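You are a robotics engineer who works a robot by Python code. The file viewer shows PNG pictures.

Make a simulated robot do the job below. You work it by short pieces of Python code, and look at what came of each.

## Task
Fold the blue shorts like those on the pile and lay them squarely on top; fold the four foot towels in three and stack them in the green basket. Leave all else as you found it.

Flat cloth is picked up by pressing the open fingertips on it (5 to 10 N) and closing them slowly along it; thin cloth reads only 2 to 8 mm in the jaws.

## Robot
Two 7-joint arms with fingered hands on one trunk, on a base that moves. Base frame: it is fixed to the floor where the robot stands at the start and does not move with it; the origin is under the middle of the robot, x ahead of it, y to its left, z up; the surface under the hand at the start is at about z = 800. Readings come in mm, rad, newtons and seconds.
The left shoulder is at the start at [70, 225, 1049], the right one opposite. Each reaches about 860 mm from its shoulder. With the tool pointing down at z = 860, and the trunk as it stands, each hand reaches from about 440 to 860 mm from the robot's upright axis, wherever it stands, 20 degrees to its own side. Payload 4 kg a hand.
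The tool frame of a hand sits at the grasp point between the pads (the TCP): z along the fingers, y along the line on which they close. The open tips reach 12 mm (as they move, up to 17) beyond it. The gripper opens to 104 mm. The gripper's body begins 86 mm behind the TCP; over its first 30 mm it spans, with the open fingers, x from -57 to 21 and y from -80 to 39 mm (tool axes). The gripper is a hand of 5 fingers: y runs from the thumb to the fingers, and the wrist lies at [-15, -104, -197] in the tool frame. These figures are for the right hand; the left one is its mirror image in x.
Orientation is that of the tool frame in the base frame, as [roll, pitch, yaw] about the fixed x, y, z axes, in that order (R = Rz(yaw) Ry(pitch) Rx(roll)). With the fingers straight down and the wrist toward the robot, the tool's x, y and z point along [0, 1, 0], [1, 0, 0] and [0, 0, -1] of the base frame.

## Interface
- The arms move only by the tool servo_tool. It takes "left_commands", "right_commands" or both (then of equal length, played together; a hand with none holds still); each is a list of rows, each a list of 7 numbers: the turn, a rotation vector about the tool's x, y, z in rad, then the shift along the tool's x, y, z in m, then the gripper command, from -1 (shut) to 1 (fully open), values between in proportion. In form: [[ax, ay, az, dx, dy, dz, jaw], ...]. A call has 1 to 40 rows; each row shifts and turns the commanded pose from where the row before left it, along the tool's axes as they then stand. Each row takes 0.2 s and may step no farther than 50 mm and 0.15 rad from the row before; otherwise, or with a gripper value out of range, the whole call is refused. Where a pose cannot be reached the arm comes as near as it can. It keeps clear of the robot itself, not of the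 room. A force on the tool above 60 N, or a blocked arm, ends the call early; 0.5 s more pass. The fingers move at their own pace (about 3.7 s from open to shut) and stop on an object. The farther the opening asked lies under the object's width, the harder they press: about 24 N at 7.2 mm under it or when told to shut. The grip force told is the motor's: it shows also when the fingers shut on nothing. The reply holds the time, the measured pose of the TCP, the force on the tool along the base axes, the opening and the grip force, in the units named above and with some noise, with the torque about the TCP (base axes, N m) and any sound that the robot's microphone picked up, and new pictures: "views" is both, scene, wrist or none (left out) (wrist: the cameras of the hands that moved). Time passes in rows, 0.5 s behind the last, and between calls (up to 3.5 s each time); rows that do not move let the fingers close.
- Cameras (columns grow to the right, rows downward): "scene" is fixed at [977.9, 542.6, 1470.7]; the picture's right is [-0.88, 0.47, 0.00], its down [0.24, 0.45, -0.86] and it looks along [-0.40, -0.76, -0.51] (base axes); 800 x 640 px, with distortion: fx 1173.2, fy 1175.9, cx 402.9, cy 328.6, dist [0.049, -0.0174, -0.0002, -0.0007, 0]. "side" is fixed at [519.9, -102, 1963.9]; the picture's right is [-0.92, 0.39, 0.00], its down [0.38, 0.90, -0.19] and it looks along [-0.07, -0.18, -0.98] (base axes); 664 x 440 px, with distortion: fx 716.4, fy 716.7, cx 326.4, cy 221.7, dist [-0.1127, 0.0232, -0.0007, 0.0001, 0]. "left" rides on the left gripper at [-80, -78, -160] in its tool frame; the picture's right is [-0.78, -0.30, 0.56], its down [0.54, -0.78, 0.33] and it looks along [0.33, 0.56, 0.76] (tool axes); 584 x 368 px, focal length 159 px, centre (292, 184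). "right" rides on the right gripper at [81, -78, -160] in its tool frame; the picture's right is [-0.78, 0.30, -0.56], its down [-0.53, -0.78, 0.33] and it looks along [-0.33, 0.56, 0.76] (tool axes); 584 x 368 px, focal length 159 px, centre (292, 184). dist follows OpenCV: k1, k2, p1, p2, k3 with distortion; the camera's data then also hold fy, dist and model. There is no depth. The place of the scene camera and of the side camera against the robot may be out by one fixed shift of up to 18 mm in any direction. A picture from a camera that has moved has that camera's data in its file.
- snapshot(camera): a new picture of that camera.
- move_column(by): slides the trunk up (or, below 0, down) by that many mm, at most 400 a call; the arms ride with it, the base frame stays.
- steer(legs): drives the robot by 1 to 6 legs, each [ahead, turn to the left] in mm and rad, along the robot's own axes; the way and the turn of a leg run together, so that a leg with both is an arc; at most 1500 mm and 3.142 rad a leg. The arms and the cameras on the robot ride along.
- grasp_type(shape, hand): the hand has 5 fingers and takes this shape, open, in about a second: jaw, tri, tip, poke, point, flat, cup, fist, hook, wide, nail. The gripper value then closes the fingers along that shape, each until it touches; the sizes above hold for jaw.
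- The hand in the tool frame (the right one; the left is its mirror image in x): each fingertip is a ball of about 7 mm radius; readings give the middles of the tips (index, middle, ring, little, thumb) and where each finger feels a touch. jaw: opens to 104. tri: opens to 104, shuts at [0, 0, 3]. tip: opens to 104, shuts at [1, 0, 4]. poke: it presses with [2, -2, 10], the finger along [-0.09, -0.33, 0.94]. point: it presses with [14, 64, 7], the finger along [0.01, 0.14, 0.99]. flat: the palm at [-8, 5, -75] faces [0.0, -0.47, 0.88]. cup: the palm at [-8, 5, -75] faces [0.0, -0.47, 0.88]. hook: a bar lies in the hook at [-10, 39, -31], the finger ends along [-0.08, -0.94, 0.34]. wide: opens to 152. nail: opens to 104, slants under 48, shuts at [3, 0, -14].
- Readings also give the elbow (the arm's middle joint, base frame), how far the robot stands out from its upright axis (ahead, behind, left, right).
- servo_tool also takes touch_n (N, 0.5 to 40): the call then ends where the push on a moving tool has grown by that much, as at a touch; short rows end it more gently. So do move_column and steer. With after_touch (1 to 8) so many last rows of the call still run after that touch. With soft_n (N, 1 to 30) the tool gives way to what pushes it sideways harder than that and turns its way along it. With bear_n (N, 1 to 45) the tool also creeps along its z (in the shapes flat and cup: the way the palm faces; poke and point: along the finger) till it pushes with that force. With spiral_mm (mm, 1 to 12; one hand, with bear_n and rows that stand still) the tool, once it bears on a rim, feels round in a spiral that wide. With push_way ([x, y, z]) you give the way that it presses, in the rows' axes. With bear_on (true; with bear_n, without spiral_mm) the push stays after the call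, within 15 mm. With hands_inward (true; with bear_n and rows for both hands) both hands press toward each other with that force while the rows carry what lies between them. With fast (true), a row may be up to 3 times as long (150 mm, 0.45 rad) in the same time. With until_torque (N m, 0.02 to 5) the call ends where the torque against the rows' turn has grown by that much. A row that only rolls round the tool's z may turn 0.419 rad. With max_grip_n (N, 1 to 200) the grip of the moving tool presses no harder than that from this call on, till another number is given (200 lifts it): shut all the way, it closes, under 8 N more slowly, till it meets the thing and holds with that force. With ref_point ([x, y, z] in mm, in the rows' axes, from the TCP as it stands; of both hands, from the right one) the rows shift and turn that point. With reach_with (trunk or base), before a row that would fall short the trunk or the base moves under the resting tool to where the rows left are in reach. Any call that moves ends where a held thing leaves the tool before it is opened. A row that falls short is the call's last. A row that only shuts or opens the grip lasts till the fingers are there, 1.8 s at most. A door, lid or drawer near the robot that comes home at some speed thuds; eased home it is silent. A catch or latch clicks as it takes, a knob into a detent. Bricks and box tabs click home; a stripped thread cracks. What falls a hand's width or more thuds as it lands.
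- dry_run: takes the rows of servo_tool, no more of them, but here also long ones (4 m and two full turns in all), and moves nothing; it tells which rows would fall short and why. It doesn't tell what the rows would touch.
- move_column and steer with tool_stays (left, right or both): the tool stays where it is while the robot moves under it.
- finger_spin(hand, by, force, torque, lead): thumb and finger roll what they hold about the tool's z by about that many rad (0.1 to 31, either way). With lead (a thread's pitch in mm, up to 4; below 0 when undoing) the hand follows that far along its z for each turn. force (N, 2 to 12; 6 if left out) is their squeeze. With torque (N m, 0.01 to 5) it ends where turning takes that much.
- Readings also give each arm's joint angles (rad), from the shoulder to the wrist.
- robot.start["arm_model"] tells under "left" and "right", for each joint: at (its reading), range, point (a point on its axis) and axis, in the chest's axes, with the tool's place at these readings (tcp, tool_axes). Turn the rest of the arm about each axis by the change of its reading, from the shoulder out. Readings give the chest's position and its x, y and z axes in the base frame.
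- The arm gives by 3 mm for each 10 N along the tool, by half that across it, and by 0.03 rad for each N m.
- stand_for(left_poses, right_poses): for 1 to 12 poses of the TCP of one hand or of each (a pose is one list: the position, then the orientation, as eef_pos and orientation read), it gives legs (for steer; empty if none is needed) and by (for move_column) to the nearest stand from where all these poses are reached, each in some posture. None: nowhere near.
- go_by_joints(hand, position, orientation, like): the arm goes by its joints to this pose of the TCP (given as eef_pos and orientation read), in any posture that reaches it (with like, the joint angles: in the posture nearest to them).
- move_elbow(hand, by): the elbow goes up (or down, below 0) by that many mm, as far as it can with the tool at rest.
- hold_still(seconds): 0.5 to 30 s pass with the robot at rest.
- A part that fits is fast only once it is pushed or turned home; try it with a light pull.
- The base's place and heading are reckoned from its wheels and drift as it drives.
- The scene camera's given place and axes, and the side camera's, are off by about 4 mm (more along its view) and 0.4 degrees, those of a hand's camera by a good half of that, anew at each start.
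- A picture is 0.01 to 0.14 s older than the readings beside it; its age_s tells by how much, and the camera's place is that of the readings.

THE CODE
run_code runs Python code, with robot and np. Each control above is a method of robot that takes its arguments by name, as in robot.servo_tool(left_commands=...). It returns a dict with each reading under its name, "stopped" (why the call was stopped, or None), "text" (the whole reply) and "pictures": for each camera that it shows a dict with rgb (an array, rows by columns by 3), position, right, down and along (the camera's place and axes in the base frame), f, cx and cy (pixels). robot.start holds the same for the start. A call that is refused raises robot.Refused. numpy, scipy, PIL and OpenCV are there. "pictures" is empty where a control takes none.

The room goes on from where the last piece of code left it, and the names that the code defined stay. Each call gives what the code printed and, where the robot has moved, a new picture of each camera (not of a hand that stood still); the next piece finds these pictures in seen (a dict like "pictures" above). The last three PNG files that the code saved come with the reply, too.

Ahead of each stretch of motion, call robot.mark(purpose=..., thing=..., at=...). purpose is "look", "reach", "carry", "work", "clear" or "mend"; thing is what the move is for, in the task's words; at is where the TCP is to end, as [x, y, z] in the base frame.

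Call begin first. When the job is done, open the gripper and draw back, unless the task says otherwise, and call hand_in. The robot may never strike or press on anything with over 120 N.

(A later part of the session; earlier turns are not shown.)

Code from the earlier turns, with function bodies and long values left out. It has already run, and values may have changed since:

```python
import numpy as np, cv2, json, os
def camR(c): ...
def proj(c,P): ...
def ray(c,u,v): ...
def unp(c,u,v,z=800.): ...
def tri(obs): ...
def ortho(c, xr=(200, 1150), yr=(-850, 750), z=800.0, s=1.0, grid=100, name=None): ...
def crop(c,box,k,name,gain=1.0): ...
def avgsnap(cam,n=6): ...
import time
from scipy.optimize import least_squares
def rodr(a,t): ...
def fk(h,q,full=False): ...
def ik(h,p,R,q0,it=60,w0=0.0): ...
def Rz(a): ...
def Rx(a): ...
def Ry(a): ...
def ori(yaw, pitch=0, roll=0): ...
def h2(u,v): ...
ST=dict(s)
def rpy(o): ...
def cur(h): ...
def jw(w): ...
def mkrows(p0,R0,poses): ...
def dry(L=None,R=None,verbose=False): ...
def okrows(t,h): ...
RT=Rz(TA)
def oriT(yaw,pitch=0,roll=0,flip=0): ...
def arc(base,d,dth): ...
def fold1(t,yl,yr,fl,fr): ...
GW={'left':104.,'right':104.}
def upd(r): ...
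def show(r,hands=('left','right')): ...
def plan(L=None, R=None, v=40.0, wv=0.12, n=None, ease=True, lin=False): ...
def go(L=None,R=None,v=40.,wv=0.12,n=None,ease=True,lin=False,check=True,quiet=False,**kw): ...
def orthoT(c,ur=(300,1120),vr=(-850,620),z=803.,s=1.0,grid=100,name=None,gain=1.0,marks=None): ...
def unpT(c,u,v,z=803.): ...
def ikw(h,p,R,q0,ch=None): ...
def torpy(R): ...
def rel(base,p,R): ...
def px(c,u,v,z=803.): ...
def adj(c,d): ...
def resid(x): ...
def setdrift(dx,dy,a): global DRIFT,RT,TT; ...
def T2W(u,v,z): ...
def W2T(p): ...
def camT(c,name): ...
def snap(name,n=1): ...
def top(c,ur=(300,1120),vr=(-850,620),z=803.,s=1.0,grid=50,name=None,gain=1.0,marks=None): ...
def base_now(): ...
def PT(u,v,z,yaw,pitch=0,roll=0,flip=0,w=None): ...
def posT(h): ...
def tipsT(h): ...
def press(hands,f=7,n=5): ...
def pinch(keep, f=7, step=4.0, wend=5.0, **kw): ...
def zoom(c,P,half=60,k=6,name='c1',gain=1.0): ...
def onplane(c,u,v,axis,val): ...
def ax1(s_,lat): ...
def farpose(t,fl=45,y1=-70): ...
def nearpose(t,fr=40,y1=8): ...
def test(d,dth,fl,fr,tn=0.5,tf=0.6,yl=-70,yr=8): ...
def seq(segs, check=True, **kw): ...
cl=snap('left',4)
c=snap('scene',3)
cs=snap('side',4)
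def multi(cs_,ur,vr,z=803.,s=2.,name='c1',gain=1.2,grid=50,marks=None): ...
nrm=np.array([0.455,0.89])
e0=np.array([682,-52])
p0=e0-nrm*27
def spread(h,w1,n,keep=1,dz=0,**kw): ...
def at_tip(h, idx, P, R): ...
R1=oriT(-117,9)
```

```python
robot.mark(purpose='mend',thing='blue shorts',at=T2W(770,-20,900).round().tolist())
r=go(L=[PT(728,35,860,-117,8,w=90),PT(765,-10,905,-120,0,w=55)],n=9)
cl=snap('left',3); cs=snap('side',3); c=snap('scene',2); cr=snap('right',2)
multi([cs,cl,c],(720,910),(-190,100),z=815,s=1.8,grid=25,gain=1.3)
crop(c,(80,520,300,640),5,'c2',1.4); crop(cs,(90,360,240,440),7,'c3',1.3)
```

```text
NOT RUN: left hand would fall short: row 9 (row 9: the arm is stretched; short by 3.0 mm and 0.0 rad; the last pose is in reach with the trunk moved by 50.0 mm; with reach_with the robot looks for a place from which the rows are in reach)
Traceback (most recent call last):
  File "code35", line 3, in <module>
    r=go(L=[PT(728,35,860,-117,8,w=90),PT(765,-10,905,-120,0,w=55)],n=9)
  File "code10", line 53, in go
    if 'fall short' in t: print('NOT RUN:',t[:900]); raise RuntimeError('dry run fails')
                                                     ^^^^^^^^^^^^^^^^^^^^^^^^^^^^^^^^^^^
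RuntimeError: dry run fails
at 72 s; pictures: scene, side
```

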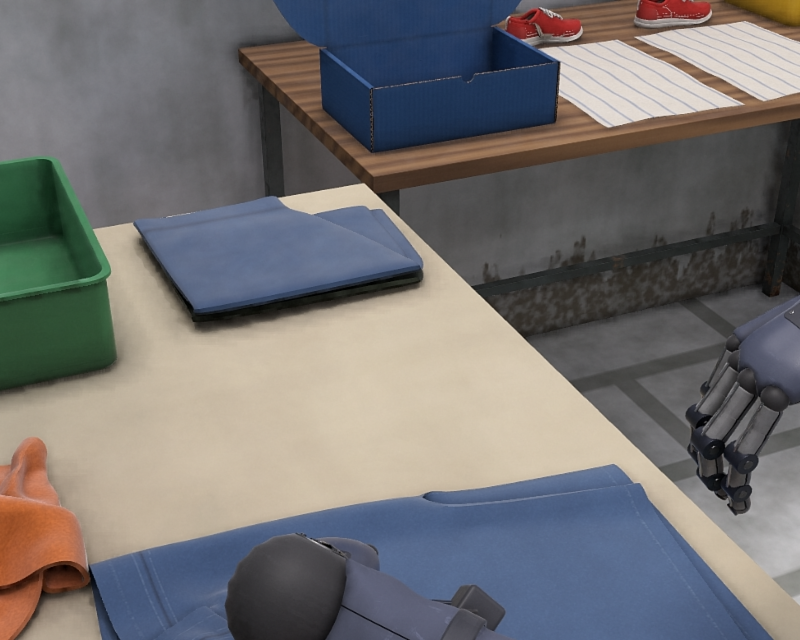

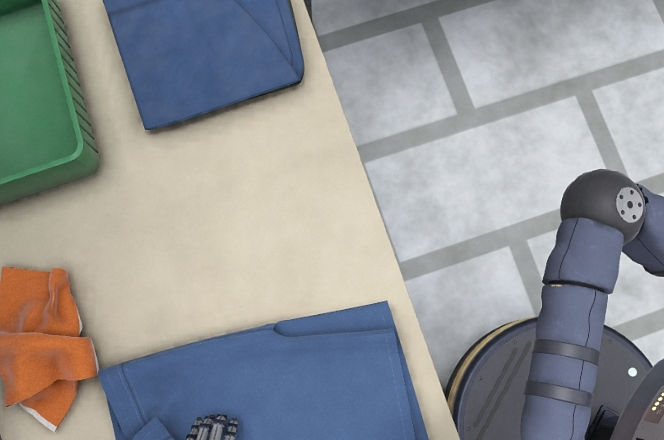

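```python
r=go(L=[PT(728,35,865,-105,8,w=90),PT(770,-20,900,-45,8,w=45)])
cl=snap('left',3); cs=snap('side',3); c=snap('scene',2); cr=snap('right',2)
multi([cs,cl,c],(720,910),(-190,100),z=815,s=1.8,grid=25,gain=1.3)
zoom(cl,(820,-20,815),70,7,'c2',1.3); crop(cs,(90,360,240,440),7,'c3',1.3)
```

```text
rows 13, wall 27s; err {'left': [-0.7, 3.2, -0.4]}
t=75.4 stopped=None
 left: T[769.2, -19.9, 899.6] F=[-1.7, 2.1, 0.6] w=44.4 g=0.0 elbowT=[580.0, 355.0, 976.0]
  left joints allow a turn about the tool's z of: [1.396, -1.571]
at 75 s; pictures: scene, left, side, c1.png, c2.png, c3.png
```

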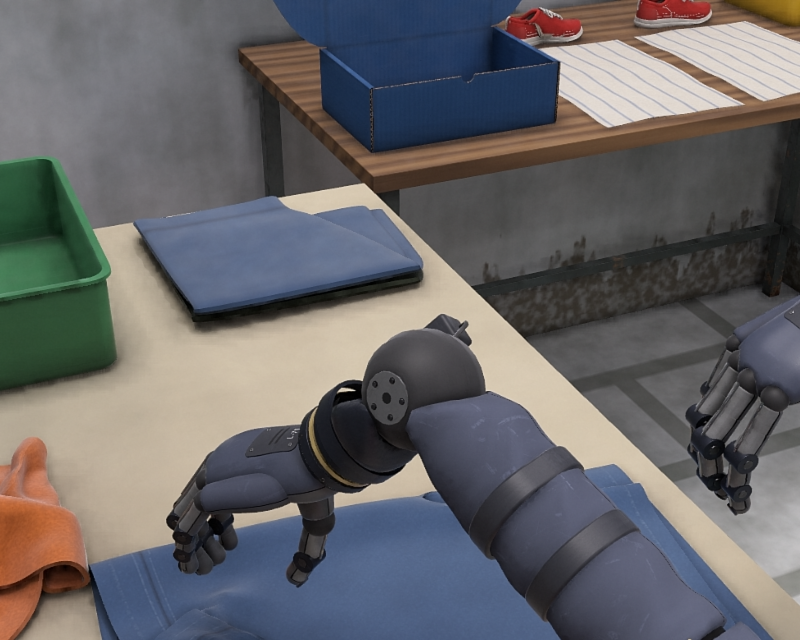

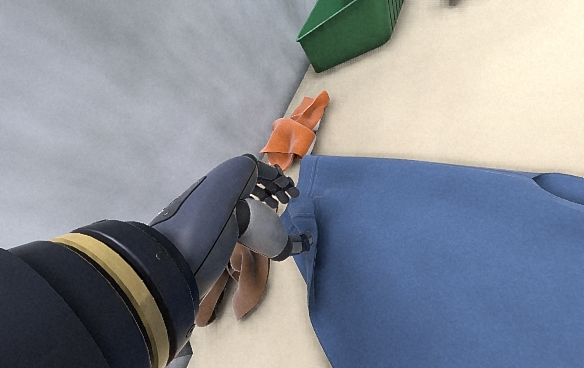

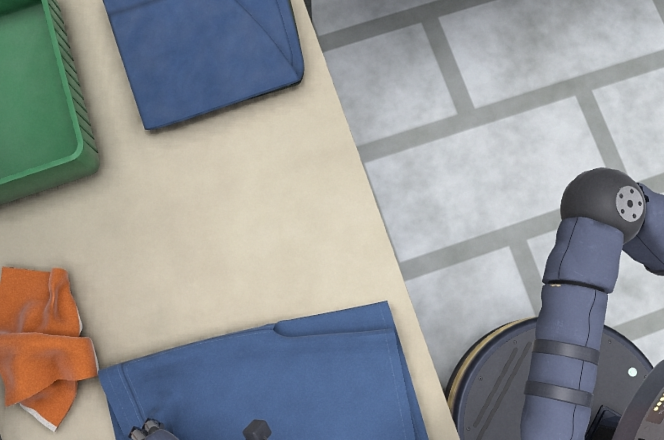

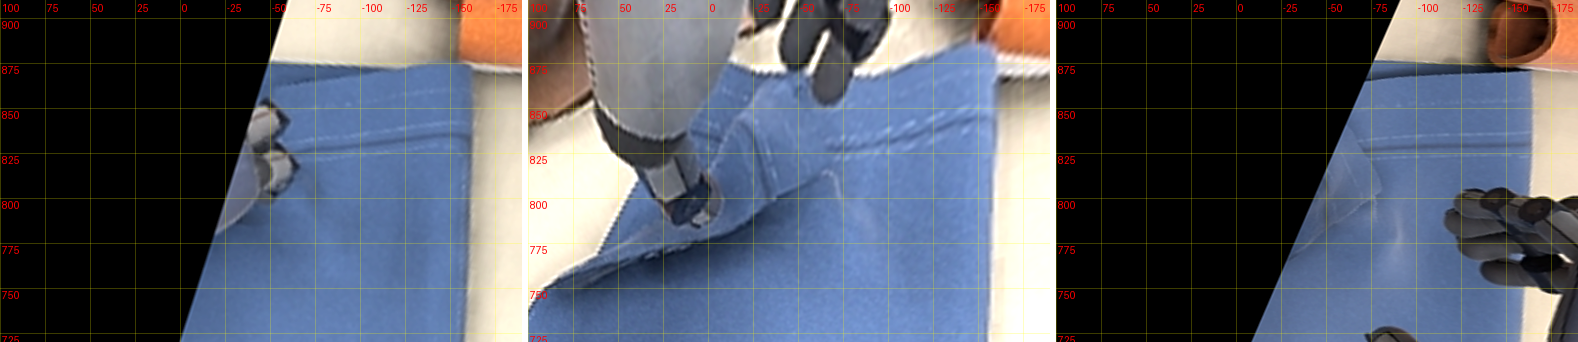

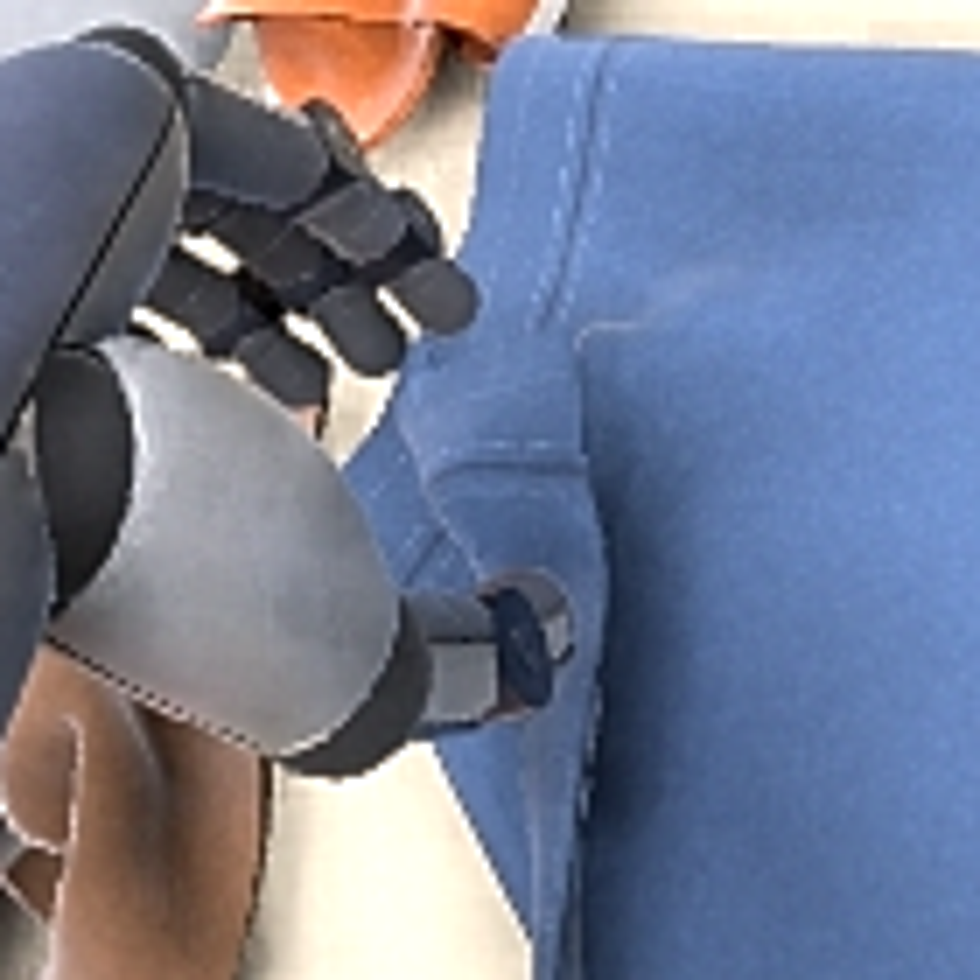

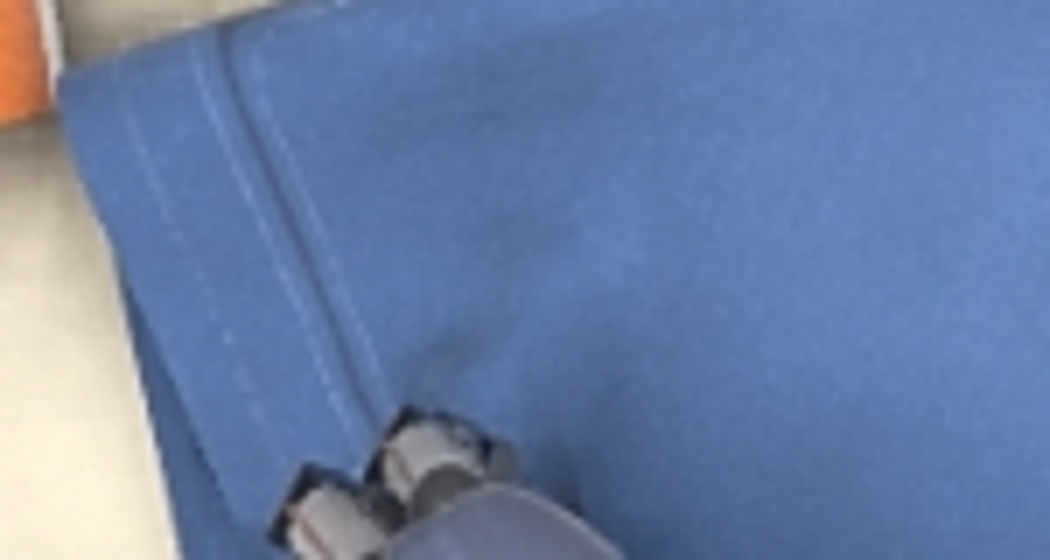

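```python
print(dry(L=[PT(770,-50,850,30,w=16),PT(770,-50,817,35,w=16),PT(805,-26,817,35,w=100),PT(828,-8,823,35,-5,w=100)]))
robot.mark(purpose='mend',thing='blue shorts',at=T2W(805,-26,817).round().tolist())
r=go(L=[PT(766,-50,855,25,w=20),PT(769,-51,816.5,35,1,w=16)],v=30)
print(tipsT('left'))
r=spread('left',102,17,keep=-1,dz=0.5)
zoom(snap('left',2),(830,-10,815),80,6,'c2',1.3)
```

```text
left hand would fall short: row 2, 3, 4 (row 2: the arm would meet the other arm; short by 11.0 mm and 0.035 rad; no clear posture reaches the last pose from here; it does with the base 100.0 mm ahead and 0.0 to the left; it does with the tool turned by [-0.07, -0.244, 0.017] rad about the base axes; with reach_with the robot looks for a place from which the rows are in reach)
NOT RUN: left hand would fall short: row 14 (row 14: the arm would meet the other arm; short by 11.0 mm and 0.035 rad; no clear posture reaches the last pose from here; it does with the base 100.0 mm ahead and 0.0 to the left; it does with the tool turned by [-0.07, -0.244, 0.0] rad about the base axes; with reach_with the robot looks for a place from which the rows are in reach)
Traceback (most recent call last):
  File "code37", line 4, in <module>
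    r=go(L=[PT(766,-50,855,25,w=20),PT(769,-51,816.5,35,1,w=16)],v=30)
  File "code10", line 53, in go
    if 'fall short' in t: print('NOT RUN:',t[:900]); raise RuntimeError('dry run fails')
                                                     ^^^^^^^^^^^^^^^^^^^^^^^^^^^^^^^^^^^
RuntimeError: dry run fails
at 75 s; pictures: scene, side
```

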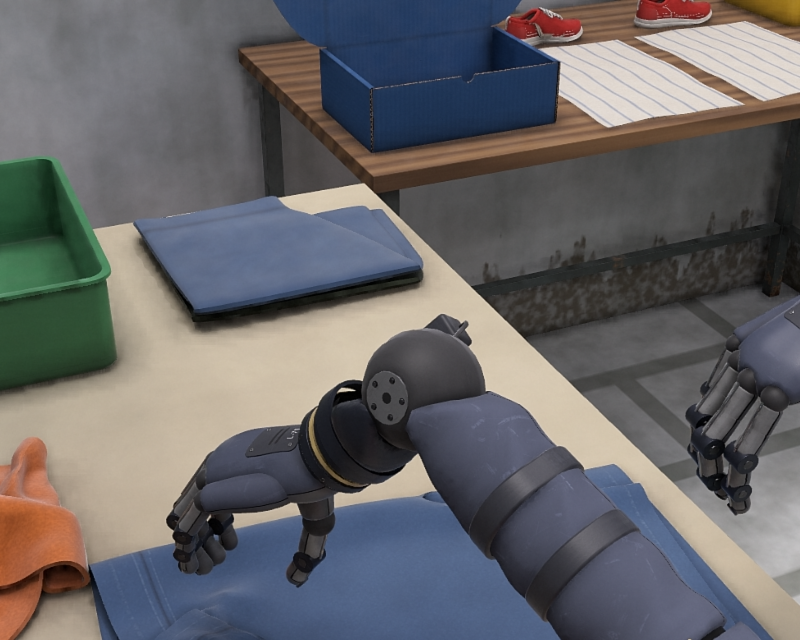

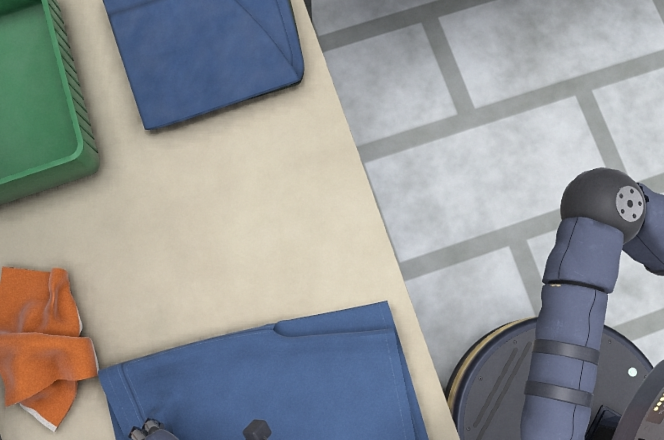

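```python
def RB(a,l,z,yaw=0,pitch=0,w=None,base=None):
    b=base or base_now(); th=np.radians(b[2])
    return PT(b[0]+a*np.cos(th)-l*np.sin(th),b[1]+a*np.sin(th)+l*np.cos(th),z,b[2]+yaw,pitch,w=w)
r=go(L=[PT(766,-50,858,25,w=20),PT(769,-51,816.5,35,1,w=16)],R=[RB(520,-90,960,12,w=60),RB(520,-120,950,8,w=60)],v=38)
print(tipsT('left'))
r=spread('left',102,17,keep=-1,dz=0.5)
zoom(snap('left',2),(830,-10,815),80,6,'c2',1.3)
```

```text
rows 14, wall 14s; err {'left': [-0.5, 3.2, 0.2], 'right': [1.4, 2.8, -1.4]}
t=78.7 stopped=None
 left: T[768.4, -50.9, 816.7] F=[-2.1, 2.8, 2.3] w=18.8 g=8.0 elbowT=[520.0, 168.0, 984.0]
 right: T[297.9, -206.0, 948.6] F=[-0.1, 1.1, -0.3] w=59.6 g=0.0 elbowT=[-83.0, -258.0, 1132.0]
  left joints allow a turn about the tool's z of: [2.443, -0.175]
  right joints allow a turn about the tool's z of: [2.443, -3.665]
[[782.5 -49.  814.1]
 [775.  -33.  814. ]
 [763.1 -20.  816.3]
 [755.7  -7.1 829.9]
 [762.5 -56.4 816.2]]
t=82.9 stopped=None
 left: T[803.9, -27.0, 817.3] F=[-2.7, -1.5, 2.8] w=97.6 g=0.1 elbowT=[526.0, 175.0, 993.0]
  left joints allow a turn about the tool's z of: [2.269, 0.0]
[[ 8.526e+02  3.000e-01  8.136e+02]
 [ 8.460e+02  1.630e+01  8.147e+02]
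 [ 8.357e+02  3.000e+01  8.180e+02]
 [ 8.246e+02  4.030e+01  8.365e+02]
 [ 7.561e+02 -6.090e+01  8.138e+02]] 74
at 83 s; pictures: scene, right, left, side, c2.png
```

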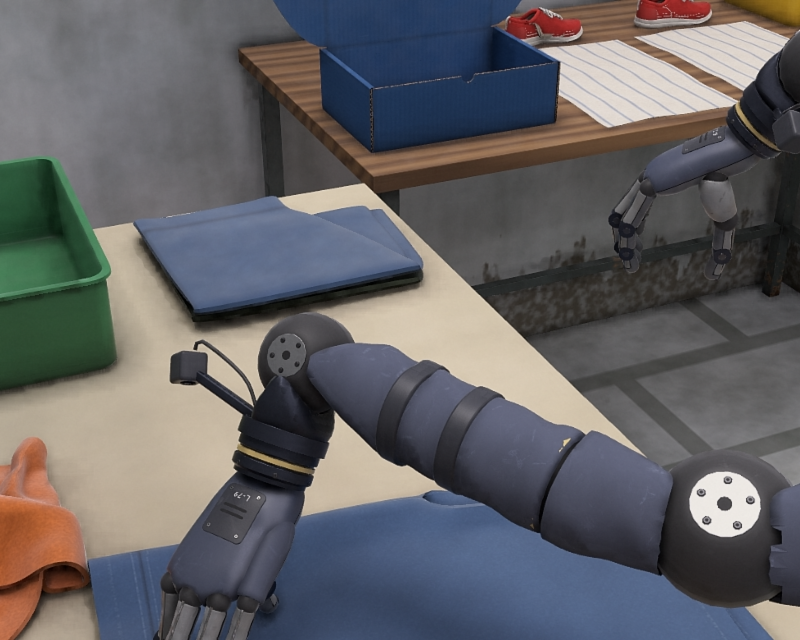

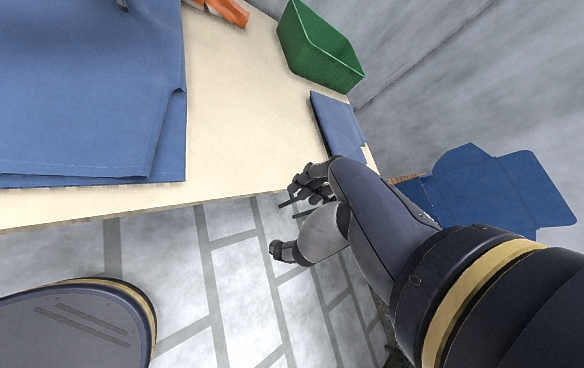

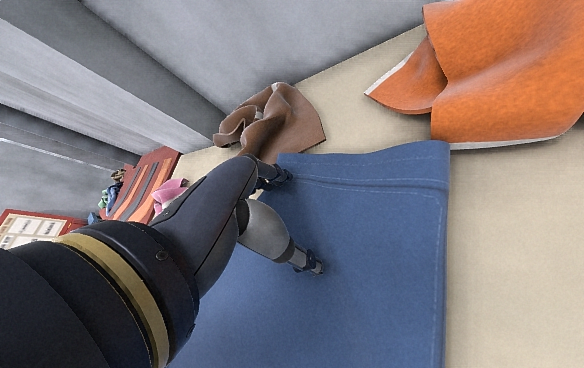

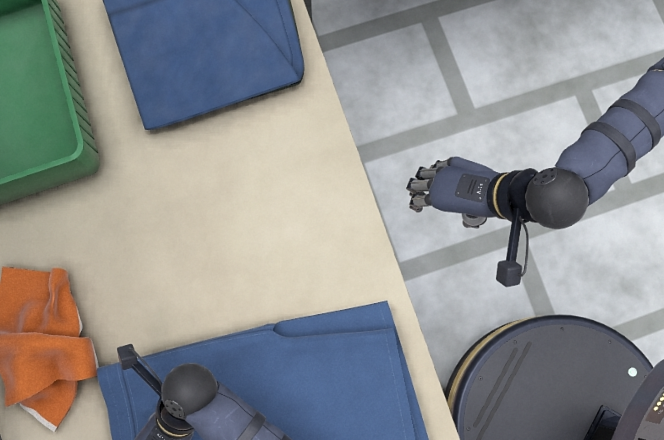

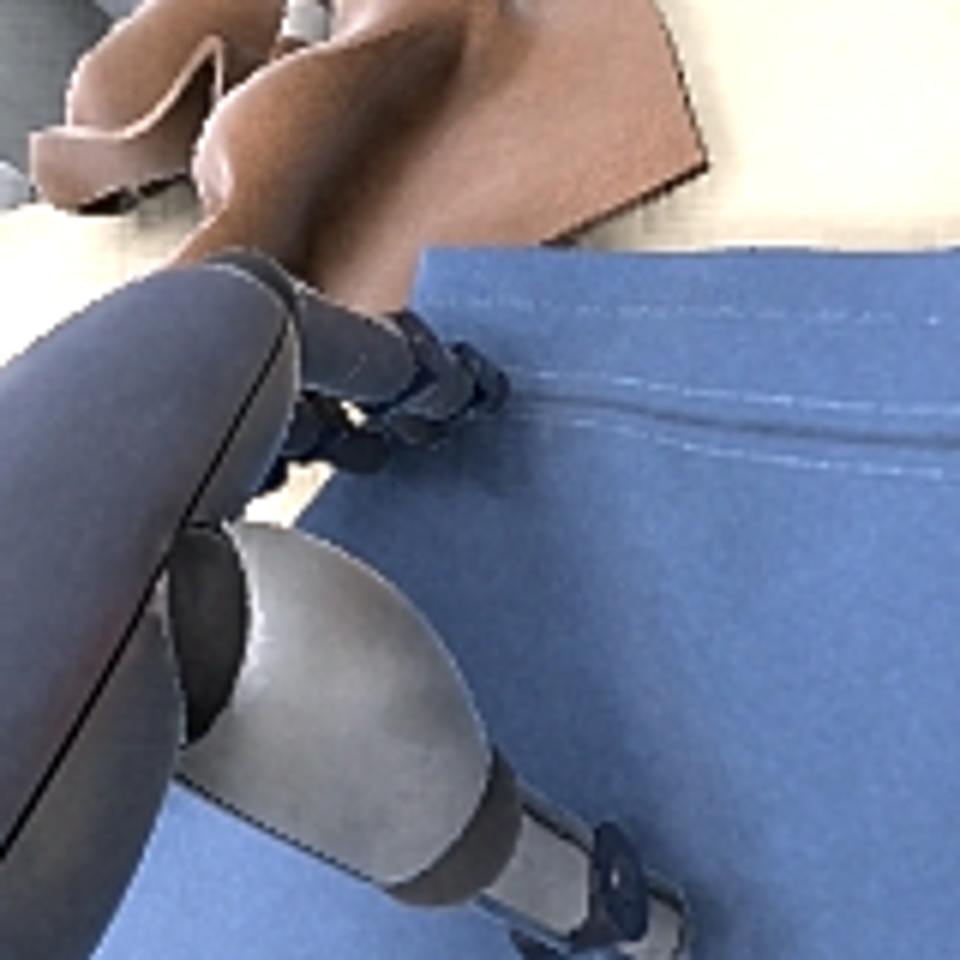

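```python
def drive(u,v,th,rev=None,**kw):
    b=base_now(); d=np.hypot(u-b[0],v-b[1]); wrap=lambda a:(a+180)%360-180
    br=np.degrees(np.arctan2(v-b[1],u-b[0])); opts=[]
    for sg,hd in ((1,br),(-1,wrap(br+180))):
        a1,a2=wrap(hd-b[2]),wrap(th-hd); opts.append((abs(a1)+abs(a2),sg,a1,a2))
    o=min(opts) if rev is None else opts[1 if rev else 0]
    legs=[[0,np.radians(o[2])],[o[1]*d,0],[0,np.radians(o[3])]] if d>8 else [[0,np.radians(wrap(th-b[2]))]]
    legs=[[float(a),float(c)] for a,c in legs if abs(a)>1 or abs(c)>0.01]
    t0=time.time(); r=upd(robot.steer(legs=legs,**kw)); print('legs',np.round(legs,2).tolist(),'base',base_now(),f'wall {time.time()-t0:.0f}s'); show(r); return r
robot.mark(purpose='reach',thing='blue shorts',at=T2W(530,120,900).round().tolist())
r=go(L=[PT(800,-25,860,25,w=100),RB(580,150,950,-25,w=100)],R=[RB(540,-115,950,15,w=80),RB(580,-110,950,25,w=100)],v=42)
r=drive(-130,30,0,rev=True)
cl=snap('left',2); cr=snap('right',2); cs=snap('side',2)
multi([cl,cr,cs],(330,1080),(-220,260),z=808,s=1.05,gain=1.1)
```

```text
rows 18, wall 21s; err {'left': [-0.7, 3.4, -0.2], 'right': [-0.4, 3.0, 0.5]}
t=87.0 stopped=None
 left: T[537.7, -72.3, 949.8] F=[-1.4, 1.3, 2.3] w=93.6 g=0.1 elbowT=[571.0, 286.0, 976.0]
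 right: T[342.9, -244.6, 950.5] F=[-0.4, 0.6, 0.3] w=98.0 g=0.0 elbowT=[-64.0, -261.0, 1116.0]
  left joints allow a turn about the tool's z of: [2.094, -2.793]
  right joints allow a turn about the tool's z of: [2.793, -2.094]
legs [[0.0, 1.78], [-290.57, 0.0], [0.0, -0.93]] base (np.float64(-118.9), np.float64(27.1), np.float64(2.59)) wall 14s
t=95.8 stopped=None
 left: T[454.4, 202.9, 949.5] F=[-1.2, -1.9, 0.0] w=93.6 g=0.0 elbowT=[194.0, 453.0, 975.0]
 right: T[465.7, -57.2, 950.1] F=[-0.1, -0.3, 0.0] w=97.6 g=0.1 elbowT=[223.0, -385.0, 1115.0]
at 97 s; pictures: scene, right, left, side, c1.png
```

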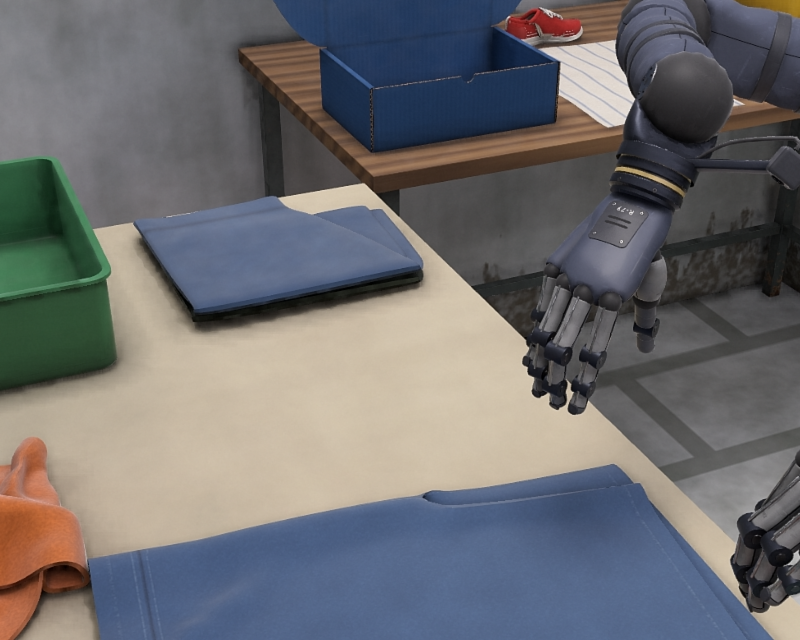

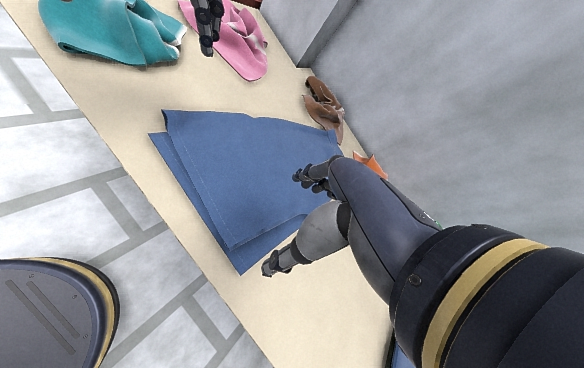

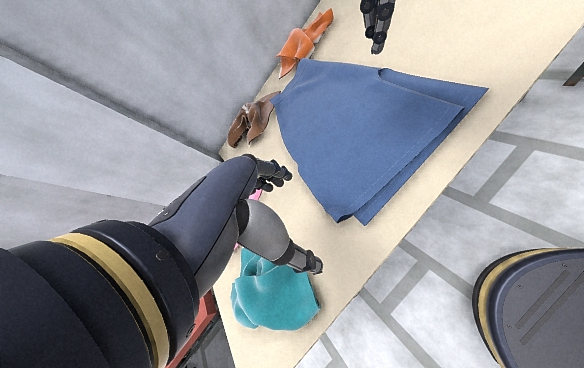

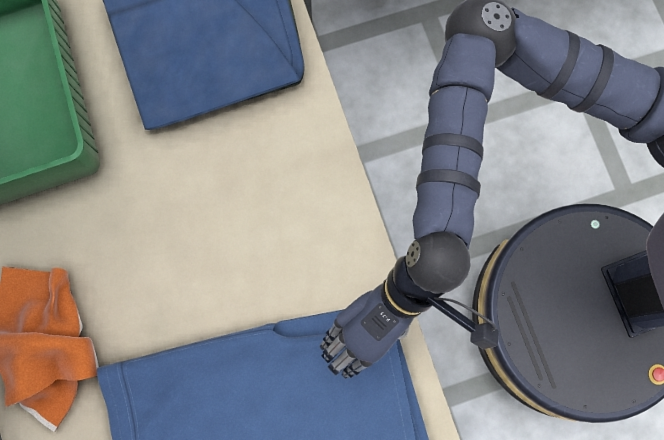

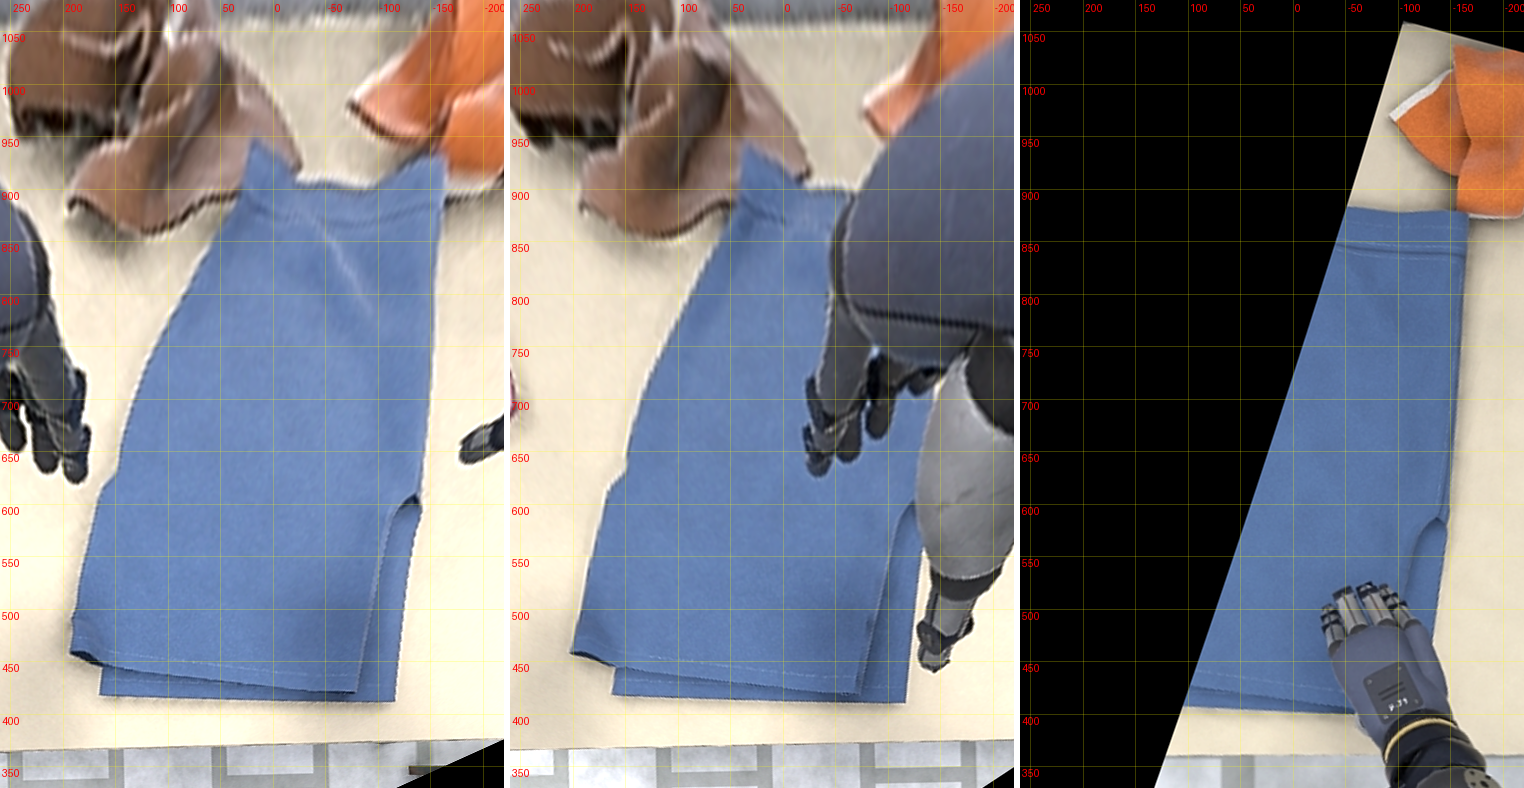

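```python
def redrift(du,dv,deg,P=(0,0)):
    # things that truly lie at X are now seen at Rz(deg)(X-P)+P+(du,dv)
    global RT,TT
    Q=Rz(np.radians(deg)); P=np.array([*P,0.]); t=P-Q@P+[du,dv,0]
    TT=TT+RT@t; RT=RT@Q
def beige(rgb):
    f=rgb.astype(np.float32); return f[...,0]*0.5+f[...,1]*0.5+1.5*(f[...,0]-f[...,2])-2*np.abs(f[...,0]-f[...,1]-8)
LINES=[((361.5,-820),(361.5,545),(1,0)),((1062,-480),(1062,290),(-1,0)),((370,553),(950,553),(0,-1)),((963,305),(963,545),(-1,0)),((970,298),(1055,298),(0,-1)),((370,-846),(1000,-846),(0,1))]
def edge_obs(c,rng=30):
    B=cv2.GaussianBlur(beige(c['rgb']),(0,0),0.7); out=[]
    for li,(a,b,n) in enumerate(LINES):
        a,b,n=map(lambda x:np.array(x,float),(a,b,n))
        for t in np.linspace(0,1,int(np.linalg.norm(b-a)/15)):
            p=a+(b-a)*t; ds=np.arange(-rng-8,rng+8.1,0.5); Pp=np.c_[p+ds[:,None]*n,np.full(len(ds),800.)]
            uv=proj(c,Pp); H,W=B.shape
            if uv[:,0].min()<1 or uv[:,1].min()<1 or uv[:,0].max()>W-2 or uv[:,1].max()>H-2: continue
            res=(ds[-1]-ds[0])/np.linalg.norm(uv[-1]-uv[0])
            val=cv2.remap(B,uv[None,:,0].astype(np.float32),uv[None,:,1].astype(np.float32),cv2.INTER_LINEAR)[0]
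            k=max(2,int(res*2)); g=np.r_[np.zeros(k),val[2*k:]-val[:-2*k],np.zeros(k)]; i=int(np.argmax(g))
            if g[i]>35 and abs(ds[i])<rng and val[min(i+2*k,len(val)-1)]>0.8*np.percentile(B,92): out.append((li,*p,*n,ds[i],res))
    return np.array(out)
def fixdrift(cams_=('left','right'),apply=True,extra=()):
    E=np.vstack([e for e in (edge_obs(snap(k,2)) for k in cams_) if len(e)])
    P=np.array([600,base_now()[1]])
    def res(x):
        d=np.c_[x[0]-np.radians(x[2])*(E[:,2]-P[1]),x[1]+np.radians(x[2])*(E[:,1]-P[0])]
        r=((d*E[:,3:5]).sum(1)-E[:,5])/(0.8+E[:,6]*0.6)
        ex=[(x[1]+np.radians(x[2])*(u-P[0])-dv)/0.5 for u,dv in extra]
        return np.r_[r,x[0]/30,x[1]/10,x[2]/2,ex]
    sol=least_squares(res,np.zeros(3),loss='soft_l1'); sol=least_squares(res,sol.x,loss='cauchy'); x=sol.x; rr=res(x)[:len(E)]*(0.8+E[:,6]*0.6)
    print('drift',x.round(2),{int(l):(int((E[:,0]==l).sum()),round(float(np.median(rr[E[:,0]==l])),1)) for l in set(E[:,0])})
    if apply: redrift(x[0],x[1],x[2],P)
for k in ('side','scene'):
    E=edge_obs(snap(k,2)); print(k,{int(l):(int((E[:,0]==l).sum()),E[E[:,0]==l][:,5].round(1)[::6].tolist()) for l in set(E[:,0])})
fixdrift(apply=False)
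```

```text
side {0: (48, [-1.0, -1.0, -1.0, -1.5, -1.0, -1.5, -0.5, -1.5])}
scene {0: (53, [5.0, 4.5, 3.5, 2.5, 2.0, 1.0, 3.5, -0.5, -2.0]), 5: (12, [11.5, 12.5])}
drift [10.04  9.54  1.26] {0: (57, -0.0), 2: (13, 0.2), 3: (9, 0.8), 4: (1, -0.7)}
at 100 s; pictures: none, as the robot has not moved
```

```python
LINES[5]=((370,-834),(1000,-834),(0,1))
fixdrift()
robot.mark(purpose='reach',thing='blue shorts',at=T2W(560,105,817).round().tolist())
r=go(L=[PT(555,115,860,-20,w=96),PT(562,105,819,-20,1,w=96)],R=[PT(535,-45,860,20,w=96),PT(545,-42,819,20,1,w=96)],v=32)
r=press(('left','right'),f=5,n=5); print(tipsT('left'),tipsT('right'))
np.set_printoptions(suppress=True)
def slide(d,n,f=4,turn=None):
    rows={}
    sp=np.ones(n); sp[[0,-1]]=0.5; sp/=sp.sum()
    for h,dd in d.items():
        p,R=cur(h); dl=R.T@RT@np.array([dd[0],dd[1],0.])/1000; dl[2]=0
        rows[h+'_commands']=[[0,0,0,*(dl*k),jw(GW[h])] for k in sp]
    t0=time.time(); r=upd(robot.servo_tool(**rows,bear_n=f)); show(r,tuple(d)); print(round(time.time()-t0)); return r
robot.mark(purpose='work',thing='blue shorts',at=T2W(452,105,817).round().tolist())
r=slide({'left':(-110,-3),'right':(-98,-3)},9,f=5)
cl=snap('left'); cr=snap('right'); cs=snap('side')
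multi([cl,cr,cs],(250,850),(-220,260),z=806,s=1.05,gain=1.1)
```

```text
drift [10.05  9.68  1.31] {0: (55, -0.0), 2: (13, 0.1), 3: (10, 0.5), 4: (1, -1.1)}
rows 9, wall 13s; err {'left': [-10.8, 7.5, -0.2], 'right': [-10.8, 7.0, -0.2]}
t=105.3 stopped=None
 left: T[561.7, 105.2, 818.8] F=[-2.6, -0.1, 1.8] w=95.2 g=0.1 elbowT=[233.0, 347.0, 933.0]
 right: T[544.8, -42.3, 818.8] F=[0.1, -0.5, 0.9] w=95.2 g=0.1 elbowT=[247.0, -326.0, 1052.0]
  left joints allow a turn about the tool's z of: [1.222, -1.571]
  right joints allow a turn about the tool's z of: [1.92, -1.396]
t=106.7 stopped=None
 left: T[561.8, 105.2, 816.0] F=[-2.3, 0.1, 4.5] w=93.6 g=0.0 elbowT=[233.0, 347.0, 932.0]
 right: T[545.0, -42.0, 814.3] F=[1.0, -0.3, 3.6] w=95.2 g=0.0 elbowT=[248.0, -326.0, 1049.0]
  left_mean force: [-2.65, -0.01, 3.22]
  right_mean force: [0.47, -0.77, 1.86]
  left joints allow a turn about the tool's z of: [1.222, -1.571]
  right joints allow a turn about the tool's z of: [1.92, -1.396]
[[610.6  80.5 813.3]
 [618.5  96.6 813.3]
 [624.6 112.3 816.2]
 [628.1 126.8 834.8]
 [508.2 124.9 813.1]] [[596.  -17.1 812.5]
 [601.2 -32.8 811.1]
 [607.3 -48.3 814.2]
 [611.3 -63.2 833. ]
 [491.7 -61.4 811.4]]
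t=109.0 stopped=None
 left: T[451.4, 101.5, 815.4] F=[0.5, -1.3, 6.4] w=89.6 g=0.1 elbowT=[198.0, 396.0, 899.0]
 right: T[447.6, -43.7, 813.8] F=[2.0, -0.1, 6.7] w=97.6 g=0.1 elbowT=[220.0, -373.0, 1048.0]
  left joints allow a turn about the tool's z of: [2.443, -2.618]
  right joints allow a turn about the tool's z of: [2.443, -3.316]
66
at 109 s; pictures: scene, right, left, side, c1.png
```

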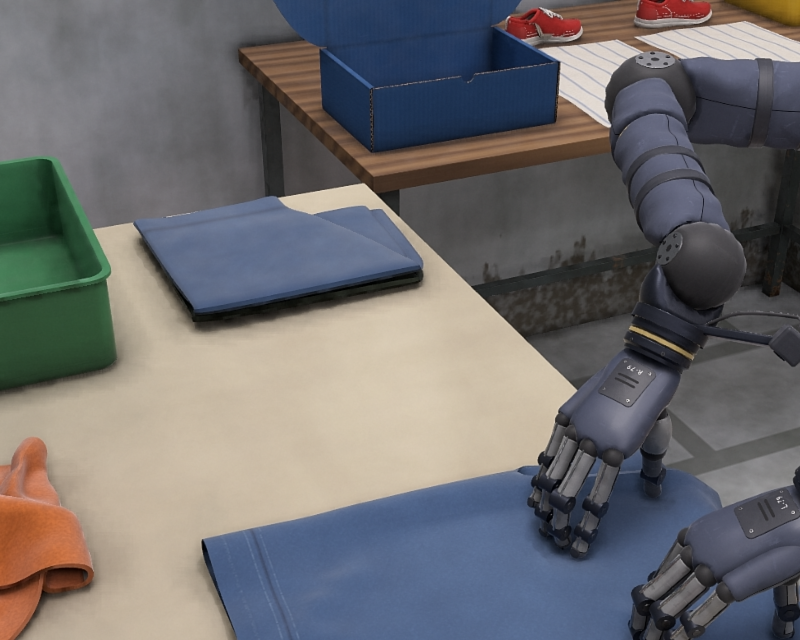

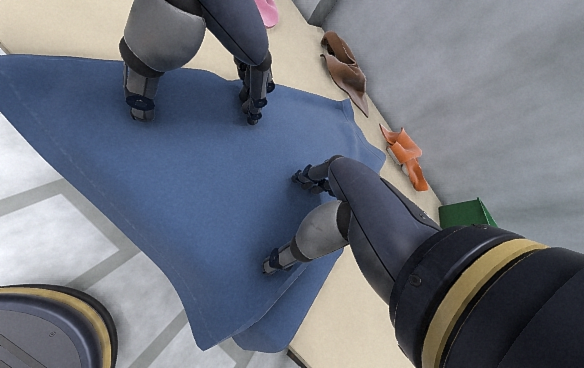

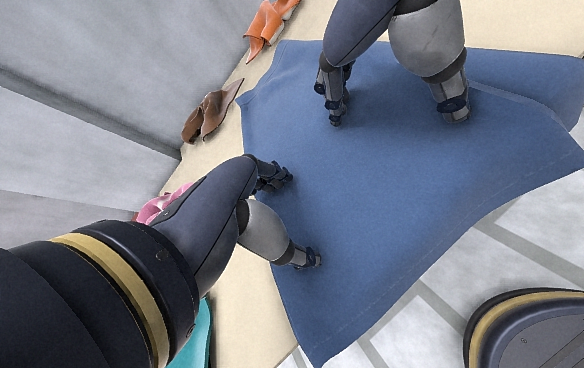

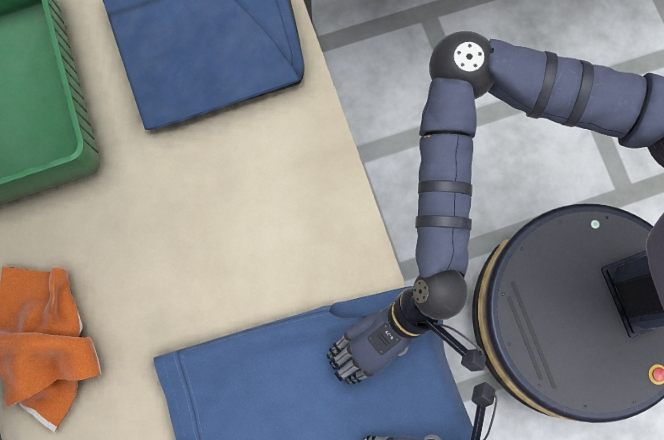

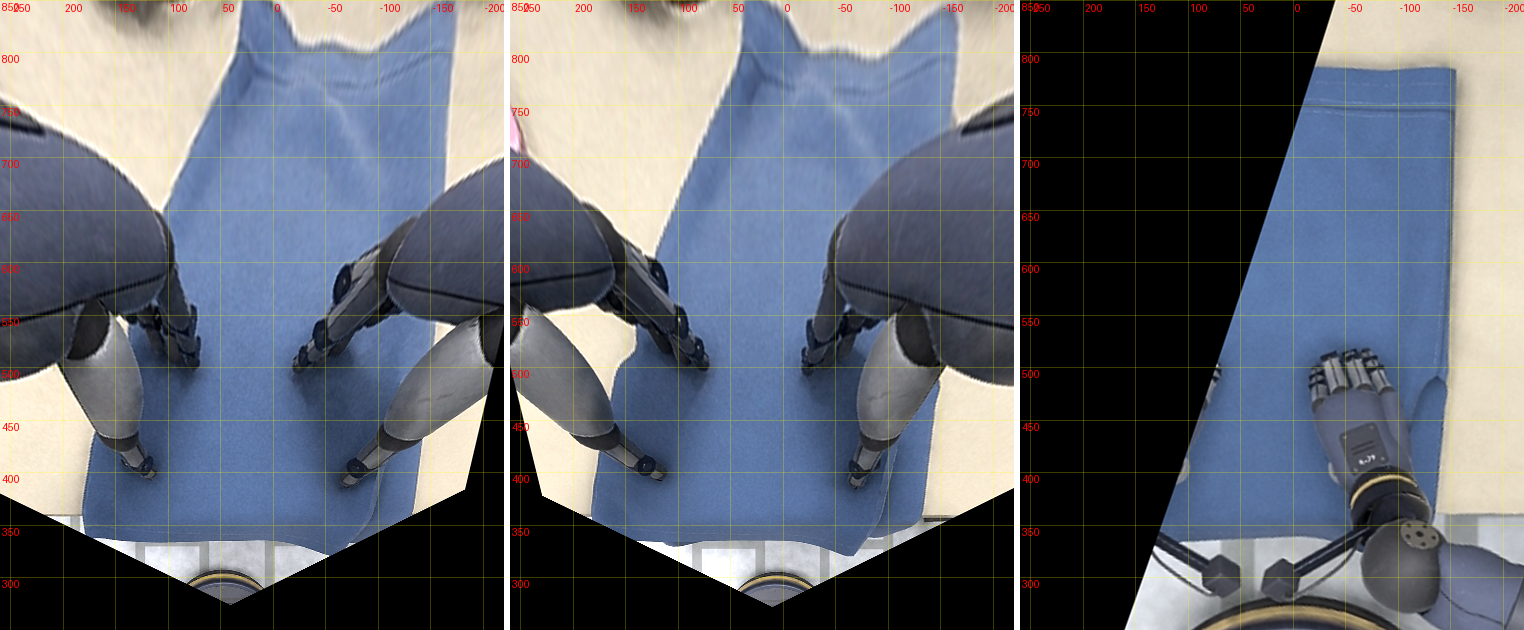

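```python
def both(u,z,pitch,yaw,w,vl=135,vr=-62,dul=0):
    return PT(u+dul,vl,z,-yaw,pitch,w=w),PT(u,vr,z,yaw,pitch,w=w)
def dry2(seq_,base=None):
    L=[a for a,b in seq_]; R=[b for a,b in seq_]
    if base is not None:
        L=[(*rel(base,a[0],a[1]),a[2]) for a in L]; R=[(*rel(base,a[0],a[1]),a[2]) for a in R]
    t=dry(L,R); return ' | '.join(l[:170] for l in t.split('\n'))
def rel(base,p,R):
    b=T2W(base[0],base[1],0); Rb=RT@Rz(np.radians(base[2]))
    n=base_now(); bn=T2W(n[0],n[1],0); Rn=RT@Rz(np.radians(n[2]))
    return bn+Rn@Rb.T@(np.array(p)-b), Rn@Rb.T@R
for pg in (75,60):
  S=[both(420,870,15,15,100),both(290,830,55,12,100),both(285,785,pg,10,100),both(344,790,pg,10,100),both(344,803,pg,10,0),both(280,870,55,12,0),both(215,935,35,14,0),both(340,985,10,15,0),both(450,930,-10,16,0),both(480,835,-25,18,0)]
  for b in (None,(-200,25,0),(-240,25,0)): print(pg,b,dry2(S,b))
print(base_now())
```

```text
75 None left hand would fall short: row 6, 7, 8, 9, 10 (row 6: joint 4 at its end (1 is at the shoulder); short by 17.0 mm and 0.07 rad; another posture of the arm reaches the la | right hand would fall short: row 6, 7, 8, 9, 10 (row 6: joint 4 at its end (1 is at the shoulder); short by 20.0 mm and 0.07 rad; another posture of the arm reaches the l
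75 (-200, 25, 0) left hand would fall short: row 7, 8 (row 7: joint 4 at its end (1 is at the shoulder); short by 79.0 mm and 0.297 rad; another posture of the arm reaches the last pose;  | right hand would fall short: row 7, 8 (row 7: joint 4 at its end (1 is at the shoulder); short by 74.0 mm and 0.279 rad; another posture of the arm reaches the last pose;
75 (-240, 25, 0) left hand would fall short: row 7, 10 (row 7: joint 4 at its end (1 is at the shoulder); short by 49.0 mm and 0.192 rad; no clear posture reaches the last pose from here; | right hand would fall short: row 7, 10 (row 7: joint 4 at its end (1 is at the shoulder); short by 43.0 mm and 0.157 rad; no clear posture reaches the last pose from here
60 None left hand would fall short: row 6, 7, 8, 9, 10 (row 6: joint 4 at its end (1 is at the shoulder); short by 24.0 mm and 0.017 rad; another posture of the arm reaches the l | right hand would fall short: row 6, 7, 8, 9, 10 (row 6: joint 4 at its end (1 is at the shoulder); short by 27.0 mm and 0.035 rad; another posture of the arm reaches the 
60 (-200, 25, 0) left hand would fall short: row 7, 8 (row 7: joint 4 at its end (1 is at the shoulder); short by 79.0 mm and 0.297 rad; another posture of the arm reaches the last pose;  | right hand would fall short: row 7, 8 (row 7: joint 4 at its end (1 is at the shoulder); short by 74.0 mm and 0.279 rad; another posture of the arm reaches the last pose;
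60 (-240, 25, 0) left hand would fall short: row 7, 10 (row 7: joint 4 at its end (1 is at the shoulder); short by 49.0 mm and 0.192 rad; no clear posture reaches the last pose from here; | right hand would fall short: row 7, 10 (row 7: joint 4 at its end (1 is at the shoulder); short by 43.0 mm and 0.157 rad; no clear posture reaches the last pose from here
(np.float64(-129.6), np.float64(33.6), np.float64(1.31))
at 113 s; pictures: scene, right, side
```

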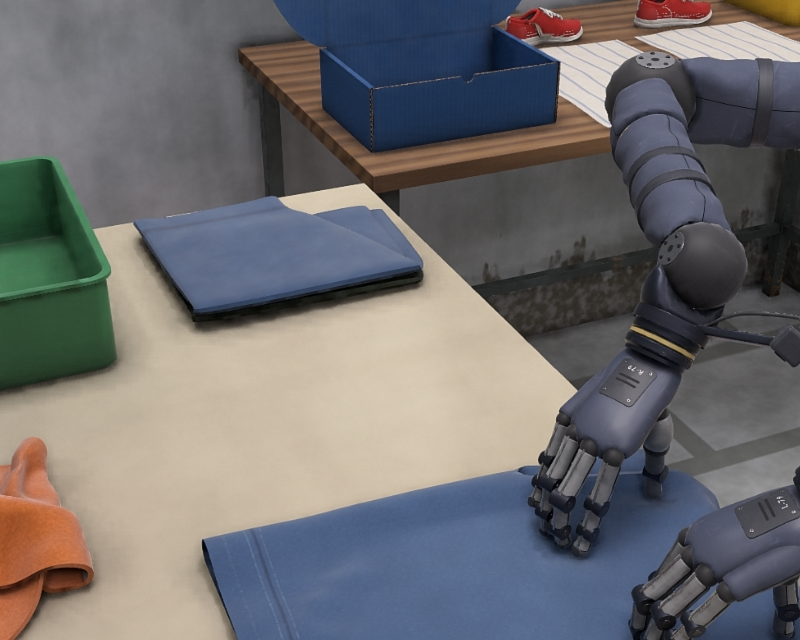

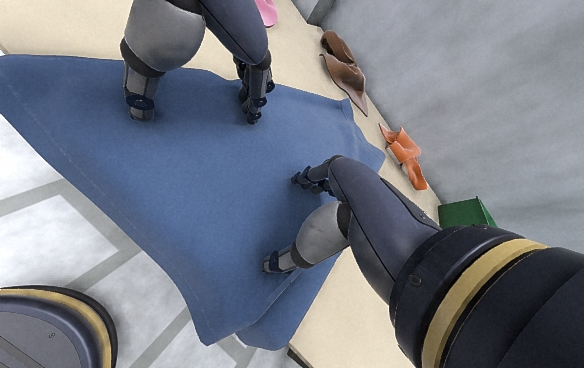

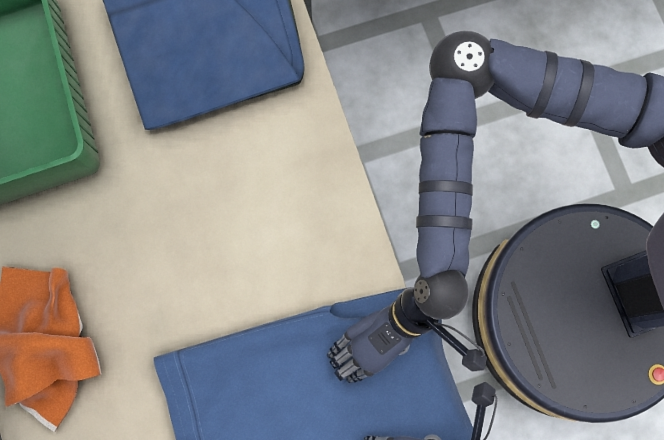

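```python
robot.mark(purpose='reach',thing='blue shorts',at=T2W(344,135,803).round().tolist())
S=[(PT(445,105,850,-19,5,w=100),PT(440,-45,850,19,5,w=100)),both(350,865,35,15,102),both(285,825,62,12,102),both(288,786,72,10,102)]
r=go(L=[a for a,b in S],R=[b for a,b in S],v=35,wv=0.11)
print(tipsT('left'),tipsT('right'))
cl=snap('left',2); cr=snap('right',2)
crop(cl,(200,60,584,368),2.6,'c1'); crop(cr,(0,60,384,368),2.6,'c2')
```

```text
NOT RUN: left hand would fall short: row 8, 9, 10 (row 8: joint 4 at its end (1 is at the shoulder); short by 6.0 mm and 0.035 rad; another posture of the arm reaches the last pose; with reach_with the robot looks for a place from which the rows are in reach)
right hand would fall short: row 8, 9, 10, 11 (row 8: joint 4 at its end (1 is at the shoulder); short by 17.0 mm and 0.087 rad; another posture of the arm reaches the last pose; with reach_with the robot looks for a place from which the rows are in reach)
Traceback (most recent call last):
  File "code43", line 4, in <module>
    r=go(L=[a for a,b in S],R=[b for a,b in S],v=35,wv=0.11)
  File "code10", line 53, in go
    if 'fall short' in t: print('NOT RUN:',t[:900]); raise RuntimeError('dry run fails')
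                                                     ^^^^^^^^^^^^^^^^^^^^^^^^^^^^^^^^^^^
RuntimeError: dry run fails
at 113 s; pictures: scene, side
```

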